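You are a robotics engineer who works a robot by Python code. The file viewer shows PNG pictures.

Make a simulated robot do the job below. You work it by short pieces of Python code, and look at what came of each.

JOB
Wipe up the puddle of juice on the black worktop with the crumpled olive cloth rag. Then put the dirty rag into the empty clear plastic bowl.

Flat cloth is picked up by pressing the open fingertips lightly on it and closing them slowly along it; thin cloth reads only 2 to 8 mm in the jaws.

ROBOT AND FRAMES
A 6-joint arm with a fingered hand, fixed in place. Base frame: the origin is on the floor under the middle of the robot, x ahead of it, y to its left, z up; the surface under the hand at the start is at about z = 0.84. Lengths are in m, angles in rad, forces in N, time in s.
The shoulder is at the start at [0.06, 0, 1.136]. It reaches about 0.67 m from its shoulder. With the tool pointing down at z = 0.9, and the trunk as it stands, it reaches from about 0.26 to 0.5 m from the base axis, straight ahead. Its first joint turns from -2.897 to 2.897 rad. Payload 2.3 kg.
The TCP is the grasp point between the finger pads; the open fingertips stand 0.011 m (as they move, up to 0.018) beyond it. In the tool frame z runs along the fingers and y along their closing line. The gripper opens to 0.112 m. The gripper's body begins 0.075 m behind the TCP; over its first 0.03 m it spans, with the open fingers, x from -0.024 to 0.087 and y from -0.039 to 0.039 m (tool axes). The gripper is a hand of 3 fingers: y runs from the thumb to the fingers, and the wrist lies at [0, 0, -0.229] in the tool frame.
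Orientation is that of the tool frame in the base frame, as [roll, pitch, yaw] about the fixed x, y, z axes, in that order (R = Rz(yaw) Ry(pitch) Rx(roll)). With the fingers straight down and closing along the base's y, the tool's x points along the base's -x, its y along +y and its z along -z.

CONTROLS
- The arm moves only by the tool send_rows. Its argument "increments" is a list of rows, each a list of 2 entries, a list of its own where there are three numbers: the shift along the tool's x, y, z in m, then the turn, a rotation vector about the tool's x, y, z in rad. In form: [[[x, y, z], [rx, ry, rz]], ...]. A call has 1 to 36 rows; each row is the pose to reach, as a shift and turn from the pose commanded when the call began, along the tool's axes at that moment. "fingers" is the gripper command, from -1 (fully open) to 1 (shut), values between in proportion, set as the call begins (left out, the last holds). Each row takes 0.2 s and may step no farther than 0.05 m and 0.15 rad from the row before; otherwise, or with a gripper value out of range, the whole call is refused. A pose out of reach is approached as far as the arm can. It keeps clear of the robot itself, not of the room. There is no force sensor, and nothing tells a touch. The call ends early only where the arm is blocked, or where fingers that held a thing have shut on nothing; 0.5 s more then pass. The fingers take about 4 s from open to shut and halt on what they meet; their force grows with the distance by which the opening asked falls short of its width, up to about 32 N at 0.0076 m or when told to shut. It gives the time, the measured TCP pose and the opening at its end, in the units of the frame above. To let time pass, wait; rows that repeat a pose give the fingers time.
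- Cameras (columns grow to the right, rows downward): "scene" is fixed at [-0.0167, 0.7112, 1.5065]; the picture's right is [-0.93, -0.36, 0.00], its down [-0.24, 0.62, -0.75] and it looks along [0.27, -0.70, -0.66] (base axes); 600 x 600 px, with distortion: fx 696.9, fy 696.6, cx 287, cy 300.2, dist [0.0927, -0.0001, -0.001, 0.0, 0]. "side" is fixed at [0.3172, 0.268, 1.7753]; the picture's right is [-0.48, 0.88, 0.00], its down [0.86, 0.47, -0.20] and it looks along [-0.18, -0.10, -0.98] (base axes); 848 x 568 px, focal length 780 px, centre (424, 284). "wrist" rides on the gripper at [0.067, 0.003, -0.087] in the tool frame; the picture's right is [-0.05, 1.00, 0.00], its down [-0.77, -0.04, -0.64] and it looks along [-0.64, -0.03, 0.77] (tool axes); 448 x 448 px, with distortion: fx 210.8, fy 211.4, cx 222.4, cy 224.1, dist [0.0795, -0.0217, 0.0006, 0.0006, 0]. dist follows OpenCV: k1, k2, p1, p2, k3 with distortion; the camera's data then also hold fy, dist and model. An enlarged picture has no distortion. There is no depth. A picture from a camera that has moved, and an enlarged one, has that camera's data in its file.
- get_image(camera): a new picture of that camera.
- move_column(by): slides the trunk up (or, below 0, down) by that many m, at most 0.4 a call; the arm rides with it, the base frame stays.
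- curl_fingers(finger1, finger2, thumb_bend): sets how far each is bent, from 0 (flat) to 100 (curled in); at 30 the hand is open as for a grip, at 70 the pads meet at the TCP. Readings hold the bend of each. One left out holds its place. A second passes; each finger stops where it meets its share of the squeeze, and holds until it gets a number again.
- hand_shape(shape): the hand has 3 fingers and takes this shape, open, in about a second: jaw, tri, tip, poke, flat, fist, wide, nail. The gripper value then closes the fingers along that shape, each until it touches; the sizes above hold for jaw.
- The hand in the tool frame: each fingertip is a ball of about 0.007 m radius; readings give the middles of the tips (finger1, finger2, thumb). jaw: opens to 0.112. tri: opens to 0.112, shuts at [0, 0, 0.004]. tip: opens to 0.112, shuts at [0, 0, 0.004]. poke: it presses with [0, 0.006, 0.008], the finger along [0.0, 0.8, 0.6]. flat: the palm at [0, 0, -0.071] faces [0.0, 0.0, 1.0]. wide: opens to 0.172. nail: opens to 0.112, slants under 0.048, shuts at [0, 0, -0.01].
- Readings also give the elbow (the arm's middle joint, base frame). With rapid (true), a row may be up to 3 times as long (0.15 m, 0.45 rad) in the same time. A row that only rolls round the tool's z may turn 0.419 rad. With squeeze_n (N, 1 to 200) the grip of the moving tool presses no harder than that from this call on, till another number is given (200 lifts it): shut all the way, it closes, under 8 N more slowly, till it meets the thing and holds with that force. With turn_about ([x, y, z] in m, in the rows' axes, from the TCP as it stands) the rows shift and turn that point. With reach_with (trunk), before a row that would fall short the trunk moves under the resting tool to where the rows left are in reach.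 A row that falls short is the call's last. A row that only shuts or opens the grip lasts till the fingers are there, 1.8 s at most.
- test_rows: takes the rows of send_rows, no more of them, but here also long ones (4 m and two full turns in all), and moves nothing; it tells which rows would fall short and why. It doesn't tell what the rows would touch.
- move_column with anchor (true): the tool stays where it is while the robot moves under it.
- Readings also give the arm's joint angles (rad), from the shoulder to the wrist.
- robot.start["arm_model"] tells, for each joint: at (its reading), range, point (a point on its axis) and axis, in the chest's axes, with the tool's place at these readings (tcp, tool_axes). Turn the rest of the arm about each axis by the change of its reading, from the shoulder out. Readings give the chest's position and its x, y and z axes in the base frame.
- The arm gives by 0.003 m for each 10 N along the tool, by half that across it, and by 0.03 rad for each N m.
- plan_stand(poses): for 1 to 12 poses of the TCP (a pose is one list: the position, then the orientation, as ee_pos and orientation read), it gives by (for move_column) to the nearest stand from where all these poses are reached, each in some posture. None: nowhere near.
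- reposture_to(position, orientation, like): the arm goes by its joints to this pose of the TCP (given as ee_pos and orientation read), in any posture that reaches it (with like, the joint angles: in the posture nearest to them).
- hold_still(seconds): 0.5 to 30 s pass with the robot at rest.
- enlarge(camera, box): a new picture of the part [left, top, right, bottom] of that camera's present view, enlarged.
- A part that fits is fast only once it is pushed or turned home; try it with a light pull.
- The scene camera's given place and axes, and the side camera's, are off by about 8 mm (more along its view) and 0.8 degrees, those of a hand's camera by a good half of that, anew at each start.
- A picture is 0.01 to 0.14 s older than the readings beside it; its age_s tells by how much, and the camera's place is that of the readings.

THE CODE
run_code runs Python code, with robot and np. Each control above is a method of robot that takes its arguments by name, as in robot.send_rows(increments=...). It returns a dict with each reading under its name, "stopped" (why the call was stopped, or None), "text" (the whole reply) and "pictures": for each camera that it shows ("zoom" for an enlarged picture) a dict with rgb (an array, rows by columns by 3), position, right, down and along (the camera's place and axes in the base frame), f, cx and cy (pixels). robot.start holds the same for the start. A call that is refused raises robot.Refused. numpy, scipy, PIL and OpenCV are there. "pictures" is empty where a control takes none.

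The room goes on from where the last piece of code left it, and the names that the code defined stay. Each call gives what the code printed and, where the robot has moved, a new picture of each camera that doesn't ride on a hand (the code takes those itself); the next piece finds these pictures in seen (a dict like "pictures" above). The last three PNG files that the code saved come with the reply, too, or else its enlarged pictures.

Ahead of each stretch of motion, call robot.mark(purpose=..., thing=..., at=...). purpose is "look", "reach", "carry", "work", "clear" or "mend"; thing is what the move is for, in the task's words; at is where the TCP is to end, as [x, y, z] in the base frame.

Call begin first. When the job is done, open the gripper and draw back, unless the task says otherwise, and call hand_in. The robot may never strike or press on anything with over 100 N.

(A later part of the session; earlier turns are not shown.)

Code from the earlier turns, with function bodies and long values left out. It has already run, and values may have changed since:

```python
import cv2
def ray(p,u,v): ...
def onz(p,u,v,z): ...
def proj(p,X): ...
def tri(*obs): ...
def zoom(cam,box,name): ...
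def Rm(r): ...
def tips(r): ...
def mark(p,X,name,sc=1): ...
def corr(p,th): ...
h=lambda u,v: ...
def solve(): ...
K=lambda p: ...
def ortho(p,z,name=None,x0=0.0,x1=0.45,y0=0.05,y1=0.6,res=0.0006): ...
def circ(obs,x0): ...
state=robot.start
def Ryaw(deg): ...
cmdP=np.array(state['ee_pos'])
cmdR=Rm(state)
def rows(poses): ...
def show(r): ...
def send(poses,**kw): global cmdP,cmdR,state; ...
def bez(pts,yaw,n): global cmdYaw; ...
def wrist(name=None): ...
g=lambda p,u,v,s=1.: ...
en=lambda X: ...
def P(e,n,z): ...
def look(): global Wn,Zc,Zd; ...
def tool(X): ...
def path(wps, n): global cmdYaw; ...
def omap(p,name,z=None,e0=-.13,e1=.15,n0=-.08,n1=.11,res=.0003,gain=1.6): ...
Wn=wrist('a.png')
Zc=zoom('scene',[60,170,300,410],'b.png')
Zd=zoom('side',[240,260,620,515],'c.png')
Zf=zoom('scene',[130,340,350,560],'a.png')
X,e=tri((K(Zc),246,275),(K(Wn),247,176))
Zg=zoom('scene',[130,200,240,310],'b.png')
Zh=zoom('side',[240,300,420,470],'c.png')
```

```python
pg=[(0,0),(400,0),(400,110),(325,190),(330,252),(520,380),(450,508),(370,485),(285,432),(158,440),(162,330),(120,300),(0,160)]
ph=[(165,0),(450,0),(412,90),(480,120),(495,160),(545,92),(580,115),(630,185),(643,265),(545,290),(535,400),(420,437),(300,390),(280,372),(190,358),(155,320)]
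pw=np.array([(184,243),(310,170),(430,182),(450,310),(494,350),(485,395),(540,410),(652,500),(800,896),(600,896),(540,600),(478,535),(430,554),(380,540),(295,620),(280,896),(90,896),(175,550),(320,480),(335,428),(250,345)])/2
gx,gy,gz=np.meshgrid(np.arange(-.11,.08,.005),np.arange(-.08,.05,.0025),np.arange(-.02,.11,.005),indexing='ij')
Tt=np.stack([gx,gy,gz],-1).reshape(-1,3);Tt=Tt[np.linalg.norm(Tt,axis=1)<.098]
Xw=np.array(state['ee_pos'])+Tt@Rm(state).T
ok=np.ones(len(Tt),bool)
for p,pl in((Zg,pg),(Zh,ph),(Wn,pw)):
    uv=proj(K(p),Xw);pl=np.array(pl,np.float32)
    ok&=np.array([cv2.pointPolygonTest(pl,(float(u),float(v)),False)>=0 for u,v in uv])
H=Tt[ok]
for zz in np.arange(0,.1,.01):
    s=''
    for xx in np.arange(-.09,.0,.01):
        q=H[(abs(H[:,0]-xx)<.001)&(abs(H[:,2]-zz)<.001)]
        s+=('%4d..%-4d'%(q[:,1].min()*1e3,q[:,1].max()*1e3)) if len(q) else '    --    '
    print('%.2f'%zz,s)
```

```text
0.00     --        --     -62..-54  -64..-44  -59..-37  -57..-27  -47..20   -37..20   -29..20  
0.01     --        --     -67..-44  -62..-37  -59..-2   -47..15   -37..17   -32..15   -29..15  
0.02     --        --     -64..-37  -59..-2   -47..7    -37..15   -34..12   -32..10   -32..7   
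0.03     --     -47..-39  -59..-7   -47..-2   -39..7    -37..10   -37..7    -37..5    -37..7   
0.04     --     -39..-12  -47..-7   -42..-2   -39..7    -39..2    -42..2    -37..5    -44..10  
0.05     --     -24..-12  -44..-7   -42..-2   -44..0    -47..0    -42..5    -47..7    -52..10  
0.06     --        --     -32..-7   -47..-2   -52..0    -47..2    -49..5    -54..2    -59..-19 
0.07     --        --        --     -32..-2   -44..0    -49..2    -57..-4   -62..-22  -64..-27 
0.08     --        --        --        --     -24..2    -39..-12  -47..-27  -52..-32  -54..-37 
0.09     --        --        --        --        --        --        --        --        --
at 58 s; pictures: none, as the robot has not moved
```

```python
robot.mark(purpose='carry',thing='dirty rag',at=P(-.142,.014,.888).tolist())
send(bez([P(-.141,.024,1.01),P(-.141,.024,.99),P(-.141,.023,.935)],-45,12))
def look2():
    global Wn,Zc,Zd
    Wn=wrist('a.png');Zc=zoom('scene',[95,235,265,405],'b.png');Zd=zoom('side',[220,310,450,475],'c.png');Zc['cam']=1;Zd['cam']=0
look2()
```

```text
{'stopped': None, 'clock': 60.2, 'ee_pos': [0.3415, 0.1676, 0.9345], 'orientation': [-3.14, -0.003, 2.356], 'gripper_width': 0.0, 'bend': [72.0, 72.0, 70.0], 'fingertips': [[0.01, 0.0015, 0.0052], [-0.0105, 0.002, 0.0051], [0.0009, -0.0079, 0.0036]]} 
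tips [[0.3355 0.1757 0.9293]
 [0.3503 0.1616 0.9294]
 [0.3353 0.1627 0.9309]]
at 60 s; pictures: scene, side, a.png, b.png, c.png
```

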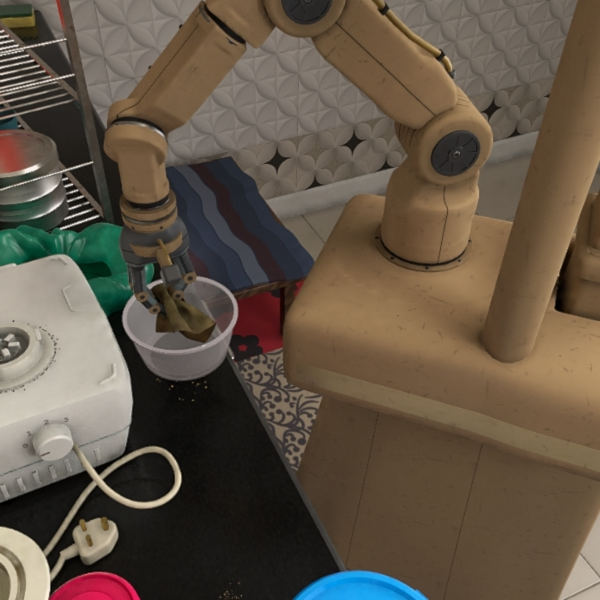

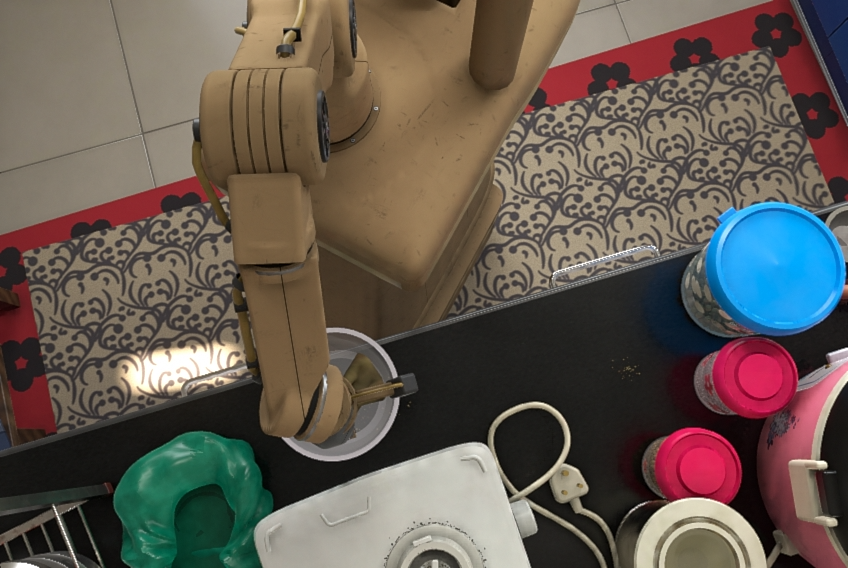

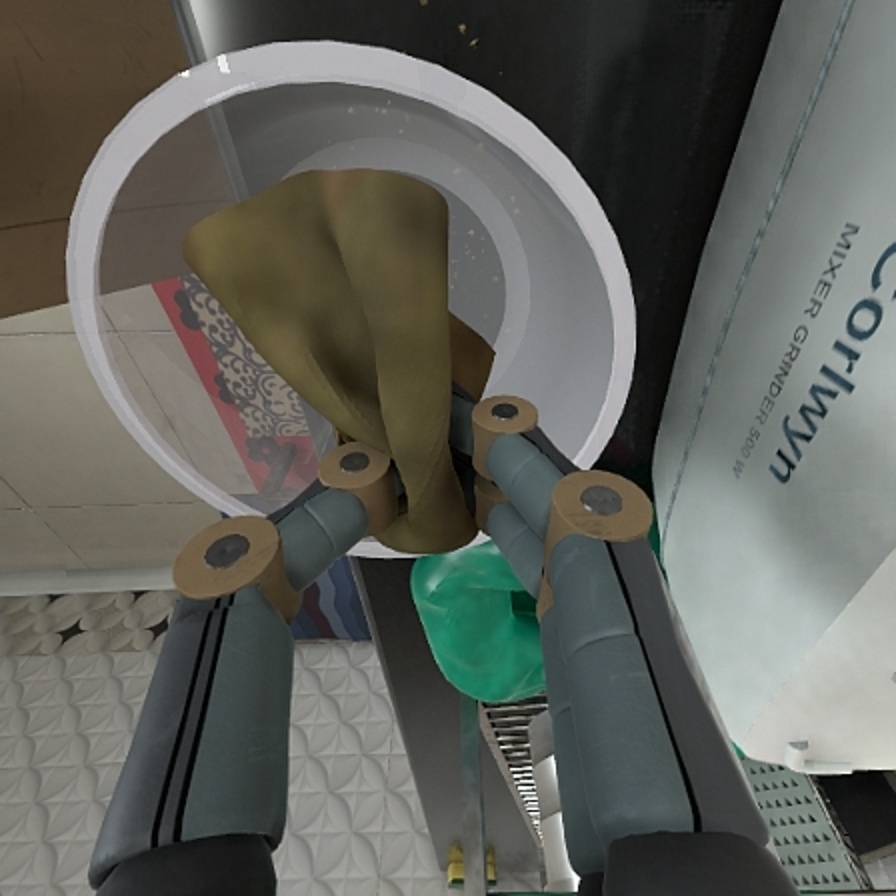

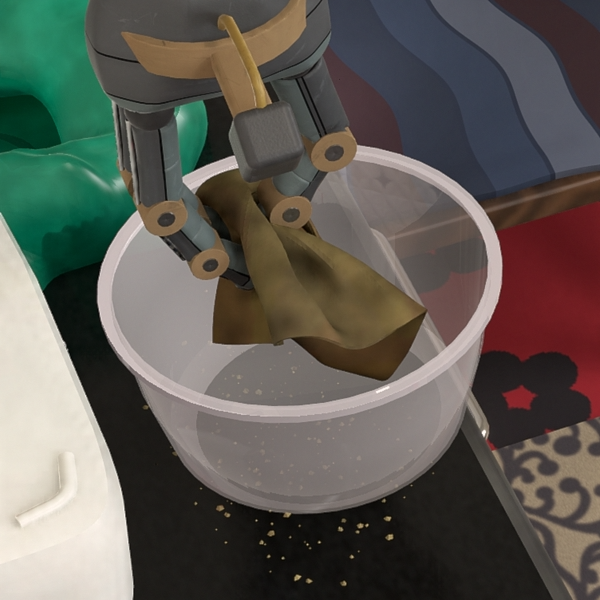

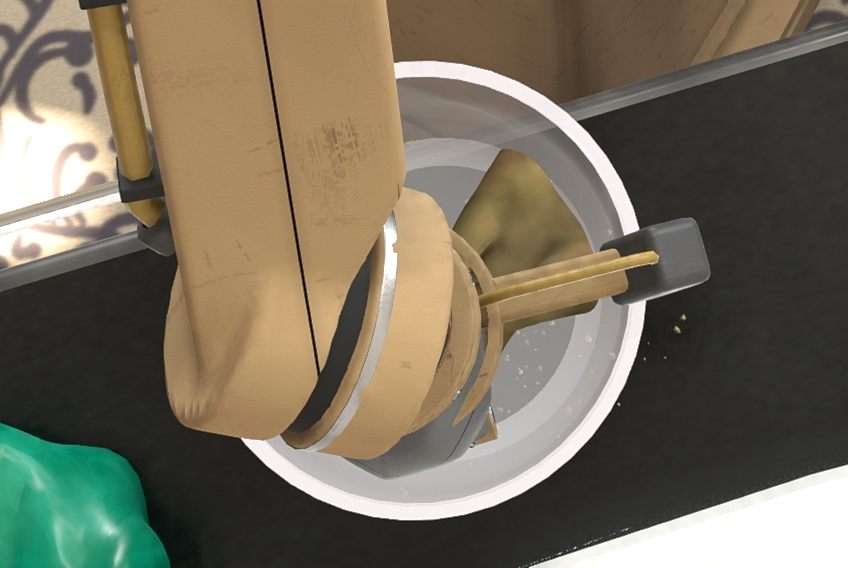

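```python
robot.mark(purpose='carry',thing='dirty rag',at=P(-.142,.011,.880).tolist())
send(bez([P(-.142,.020,.905),P(-.142,.011,.880)],-45,9))
if not state['stopped']:
    robot.mark(purpose='clear',thing='dirty rag',at=P(-.142,.011,.880).tolist())
    send([(cmdP,cmdR)],fingers=.15)
look2()
```

```text
{'stopped': None, 'clock': 62.5, 'ee_pos': [0.3309, 0.1582, 0.8799], 'orientation': [-3.14, -0.004, 2.354], 'gripper_width': 0.0, 'bend': [72.0, 72.0, 70.0], 'fingertips': [[0.01, 0.0015, 0.0052], [-0.0105, 0.002, 0.0051], [0.0009, -0.0079, 0.0036]]} 
tips [[0.3249 0.1664 0.8747]
 [0.3397 0.1522 0.8748]
 [0.3247 0.1533 0.8763]]
{'stopped': None, 'clock': 63.8, 'ee_pos': [0.3309, 0.1582, 0.88], 'orientation': [-3.141, -0.005, 2.355], 'gripper_width': 0.0436, 'bend': [55.0, 55.0, 54.0], 'fingertips': [[0.0105, 0.0281, 0.0033], [-0.0099, 0.0278, 0.0035], [-0.0001, -0.0281, 0.0028]]} 
tips [[0.3434 0.1855 0.8767]
 [0.3576 0.1708 0.8764]
 [0.3111 0.1383 0.8772]]
at 64 s; pictures: scene, side, a.png, b.png, c.png
```

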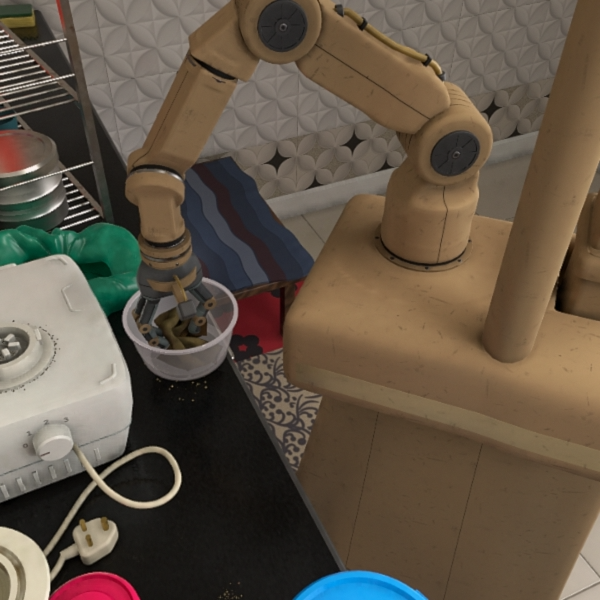

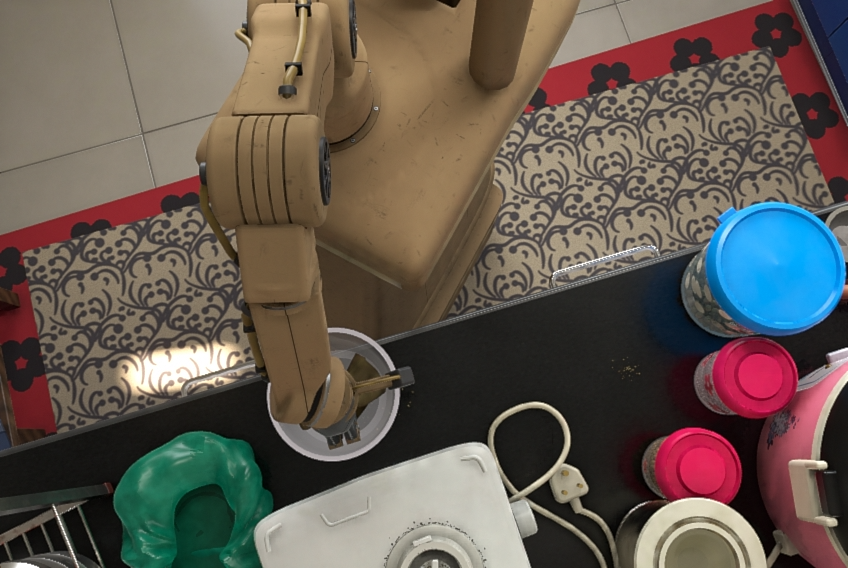

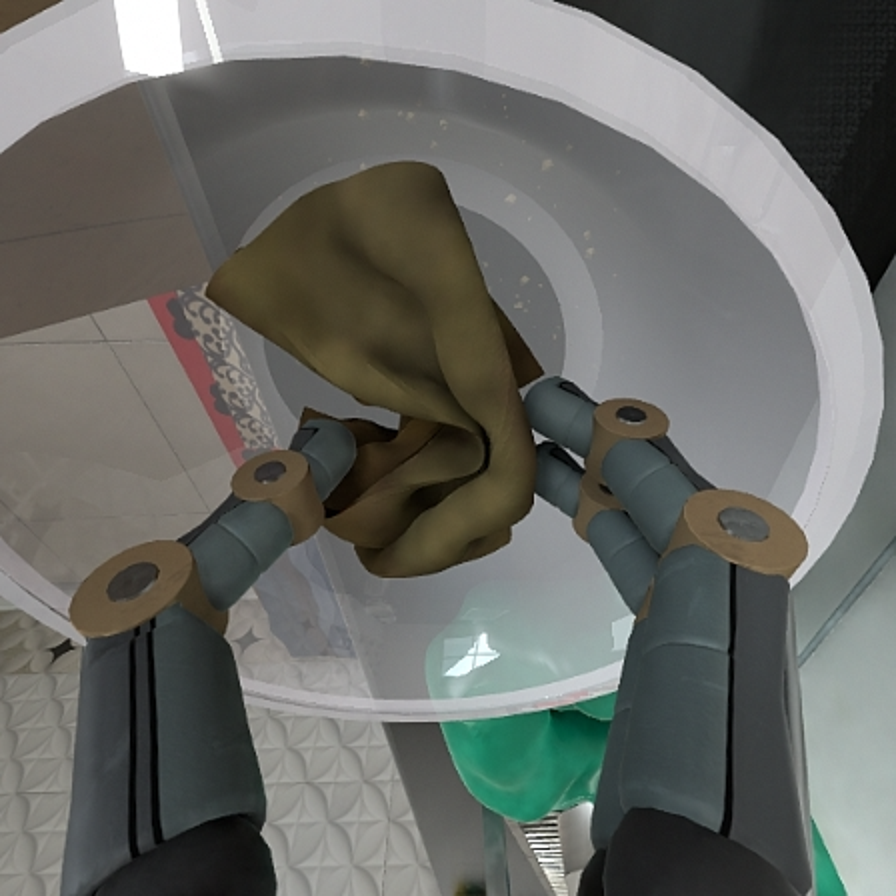

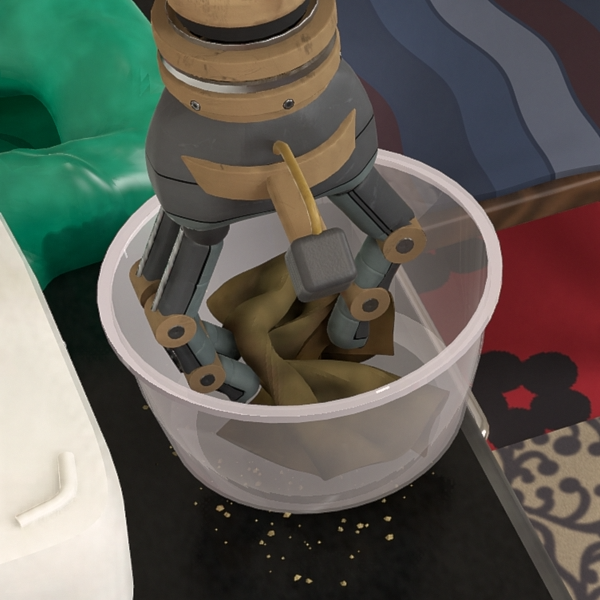

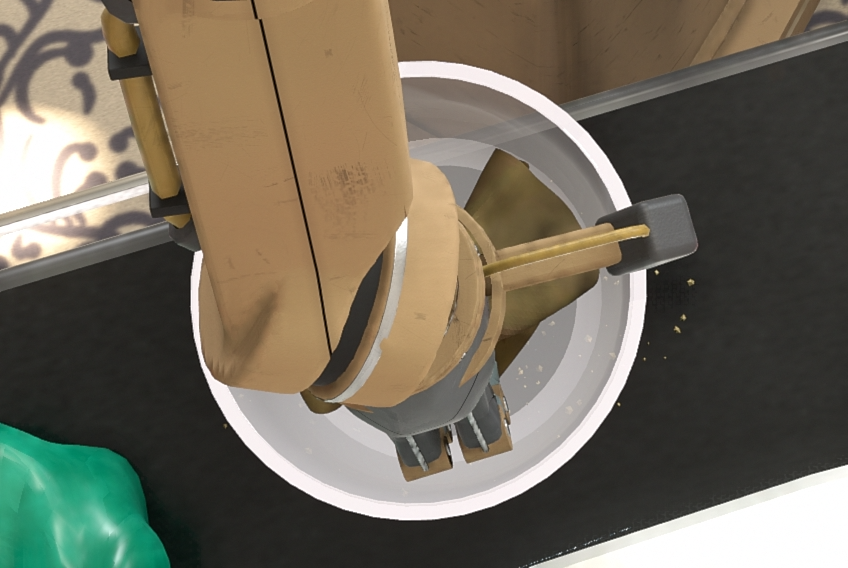

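```python
robot.mark(purpose='clear',thing='dirty rag',at=P(-.142,.005,1.10).tolist())
send([(P(-.142,.011,zz),cmdR) for zz in (.886,.90,.92,.945,.97)])
send([(P(-.142,nn,zz),cmdR) for nn,zz in ((.010,.995),(.009,1.02),(.008,1.045),(.007,1.065),(.006,1.082),(.005,1.094),(.005,1.10))],fingers=-1)
Wn=wrist('a.png');Zf=zoom('scene',[90,260,370,540],'b.png');Zf['cam']=1;omap(Zf,'c.png',gain=3.5)
```

```text
{'stopped': None, 'clock': 65.9, 'ee_pos': [0.3321, 0.1587, 0.9692], 'orientation': [3.141, -0.003, 2.355], 'gripper_width': 0.0472, 'bend': [53.0, 53.0, 53.0], 'fingertips': [[0.01, 0.031, 0.0044], [-0.0101, 0.0298, 0.0039], [-0.0001, -0.031, 0.0036]]} 
tips [[0.347  0.1877 0.9648]
 [0.3603 0.1726 0.9653]
 [0.3102 0.1367 0.9656]]
{'stopped': None, 'clock': 67.6, 'ee_pos': [0.3277, 0.1528, 1.0992], 'orientation': [-3.142, -0.003, 2.354], 'gripper_width': 0.1121, 'bend': [30.0, 30.0, 25.0], 'fingertips': [[0.0098, 0.0633, 0.0052], [-0.0095, 0.0638, 0.004], [0.0003, -0.0643, 0.0038]]} 
tips [[0.3656 0.2044 1.0941]
 [0.3796 0.1911 1.0952]
 [0.2819 0.1077 1.0954]]
at 68 s; pictures: scene, side, a.png, b.png, c.png
```

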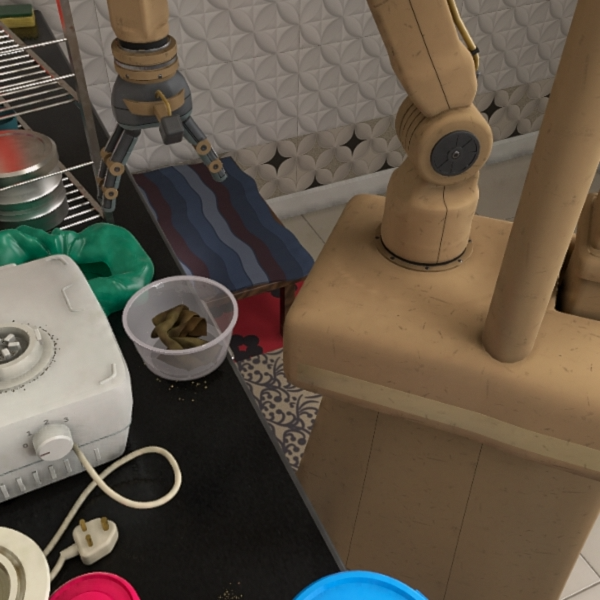

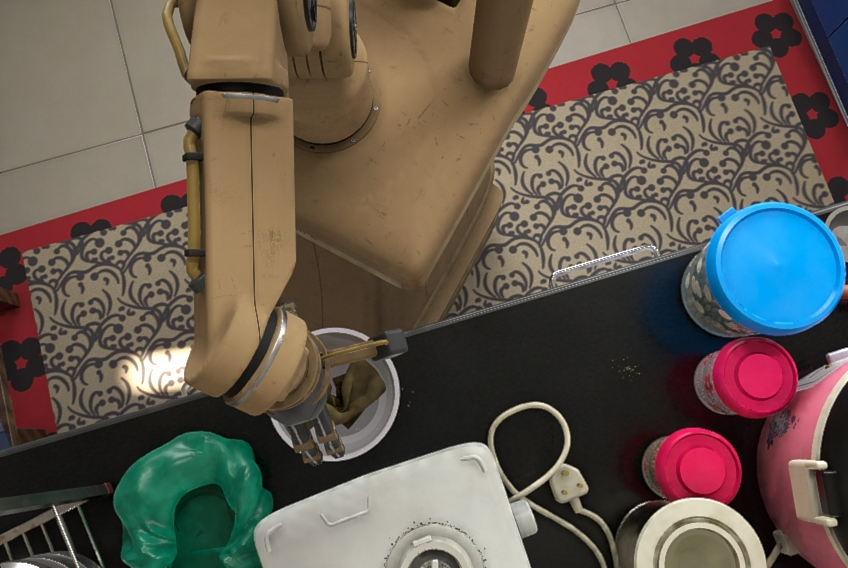

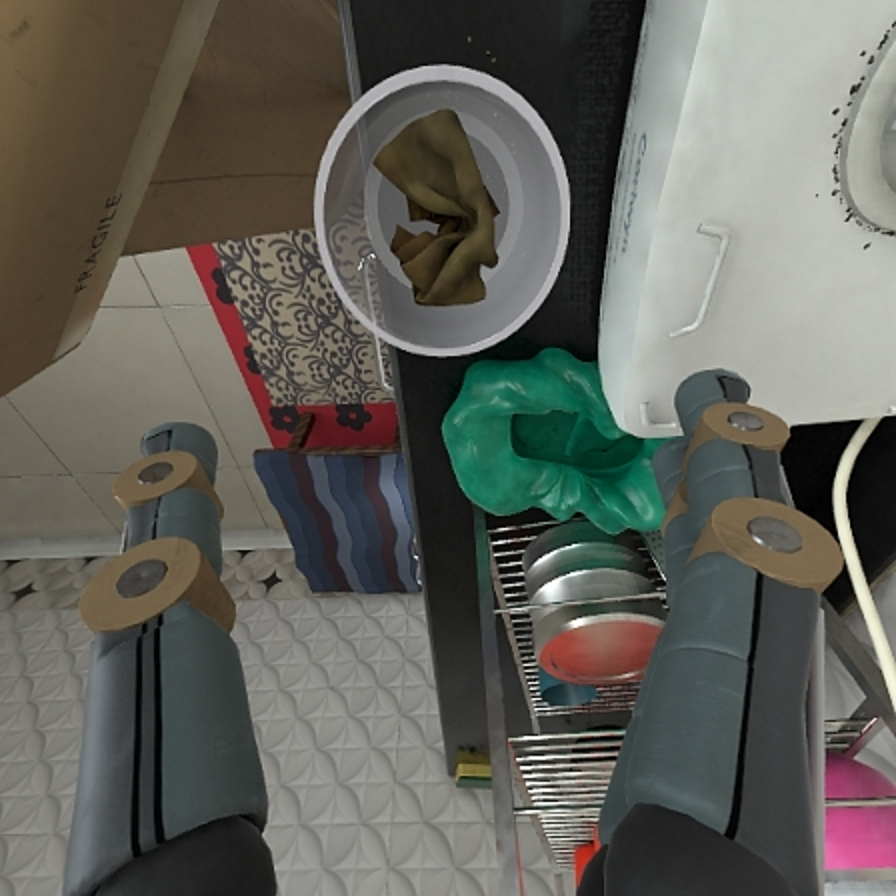

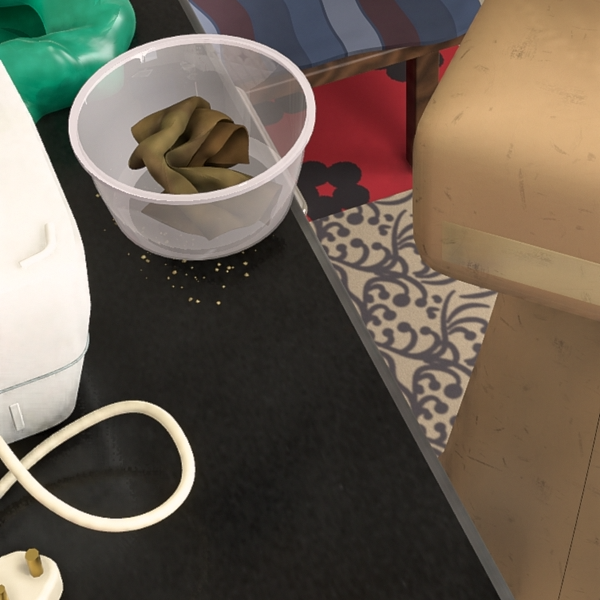

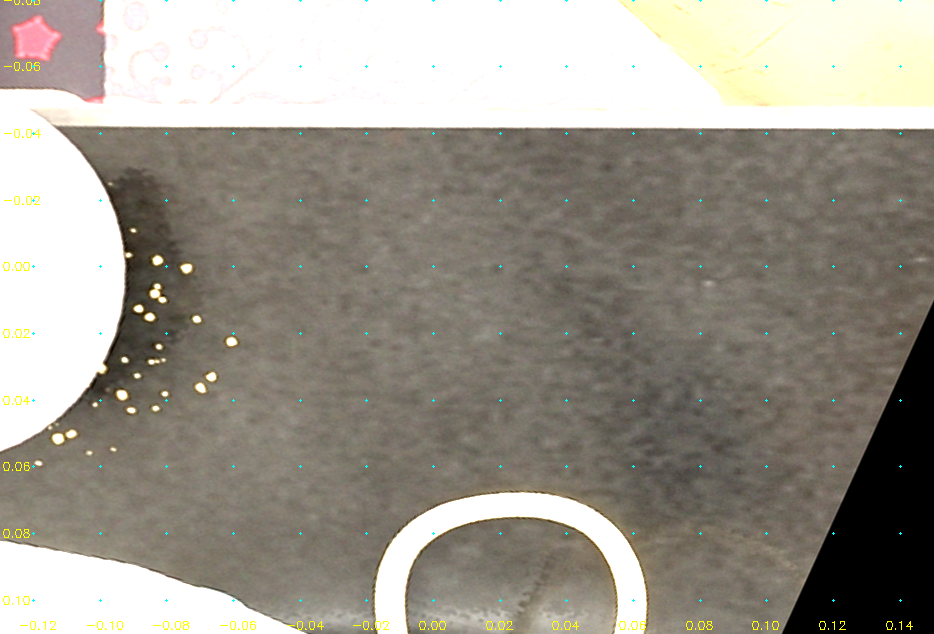

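Request:
hand_in()

```text
Handed in.
```

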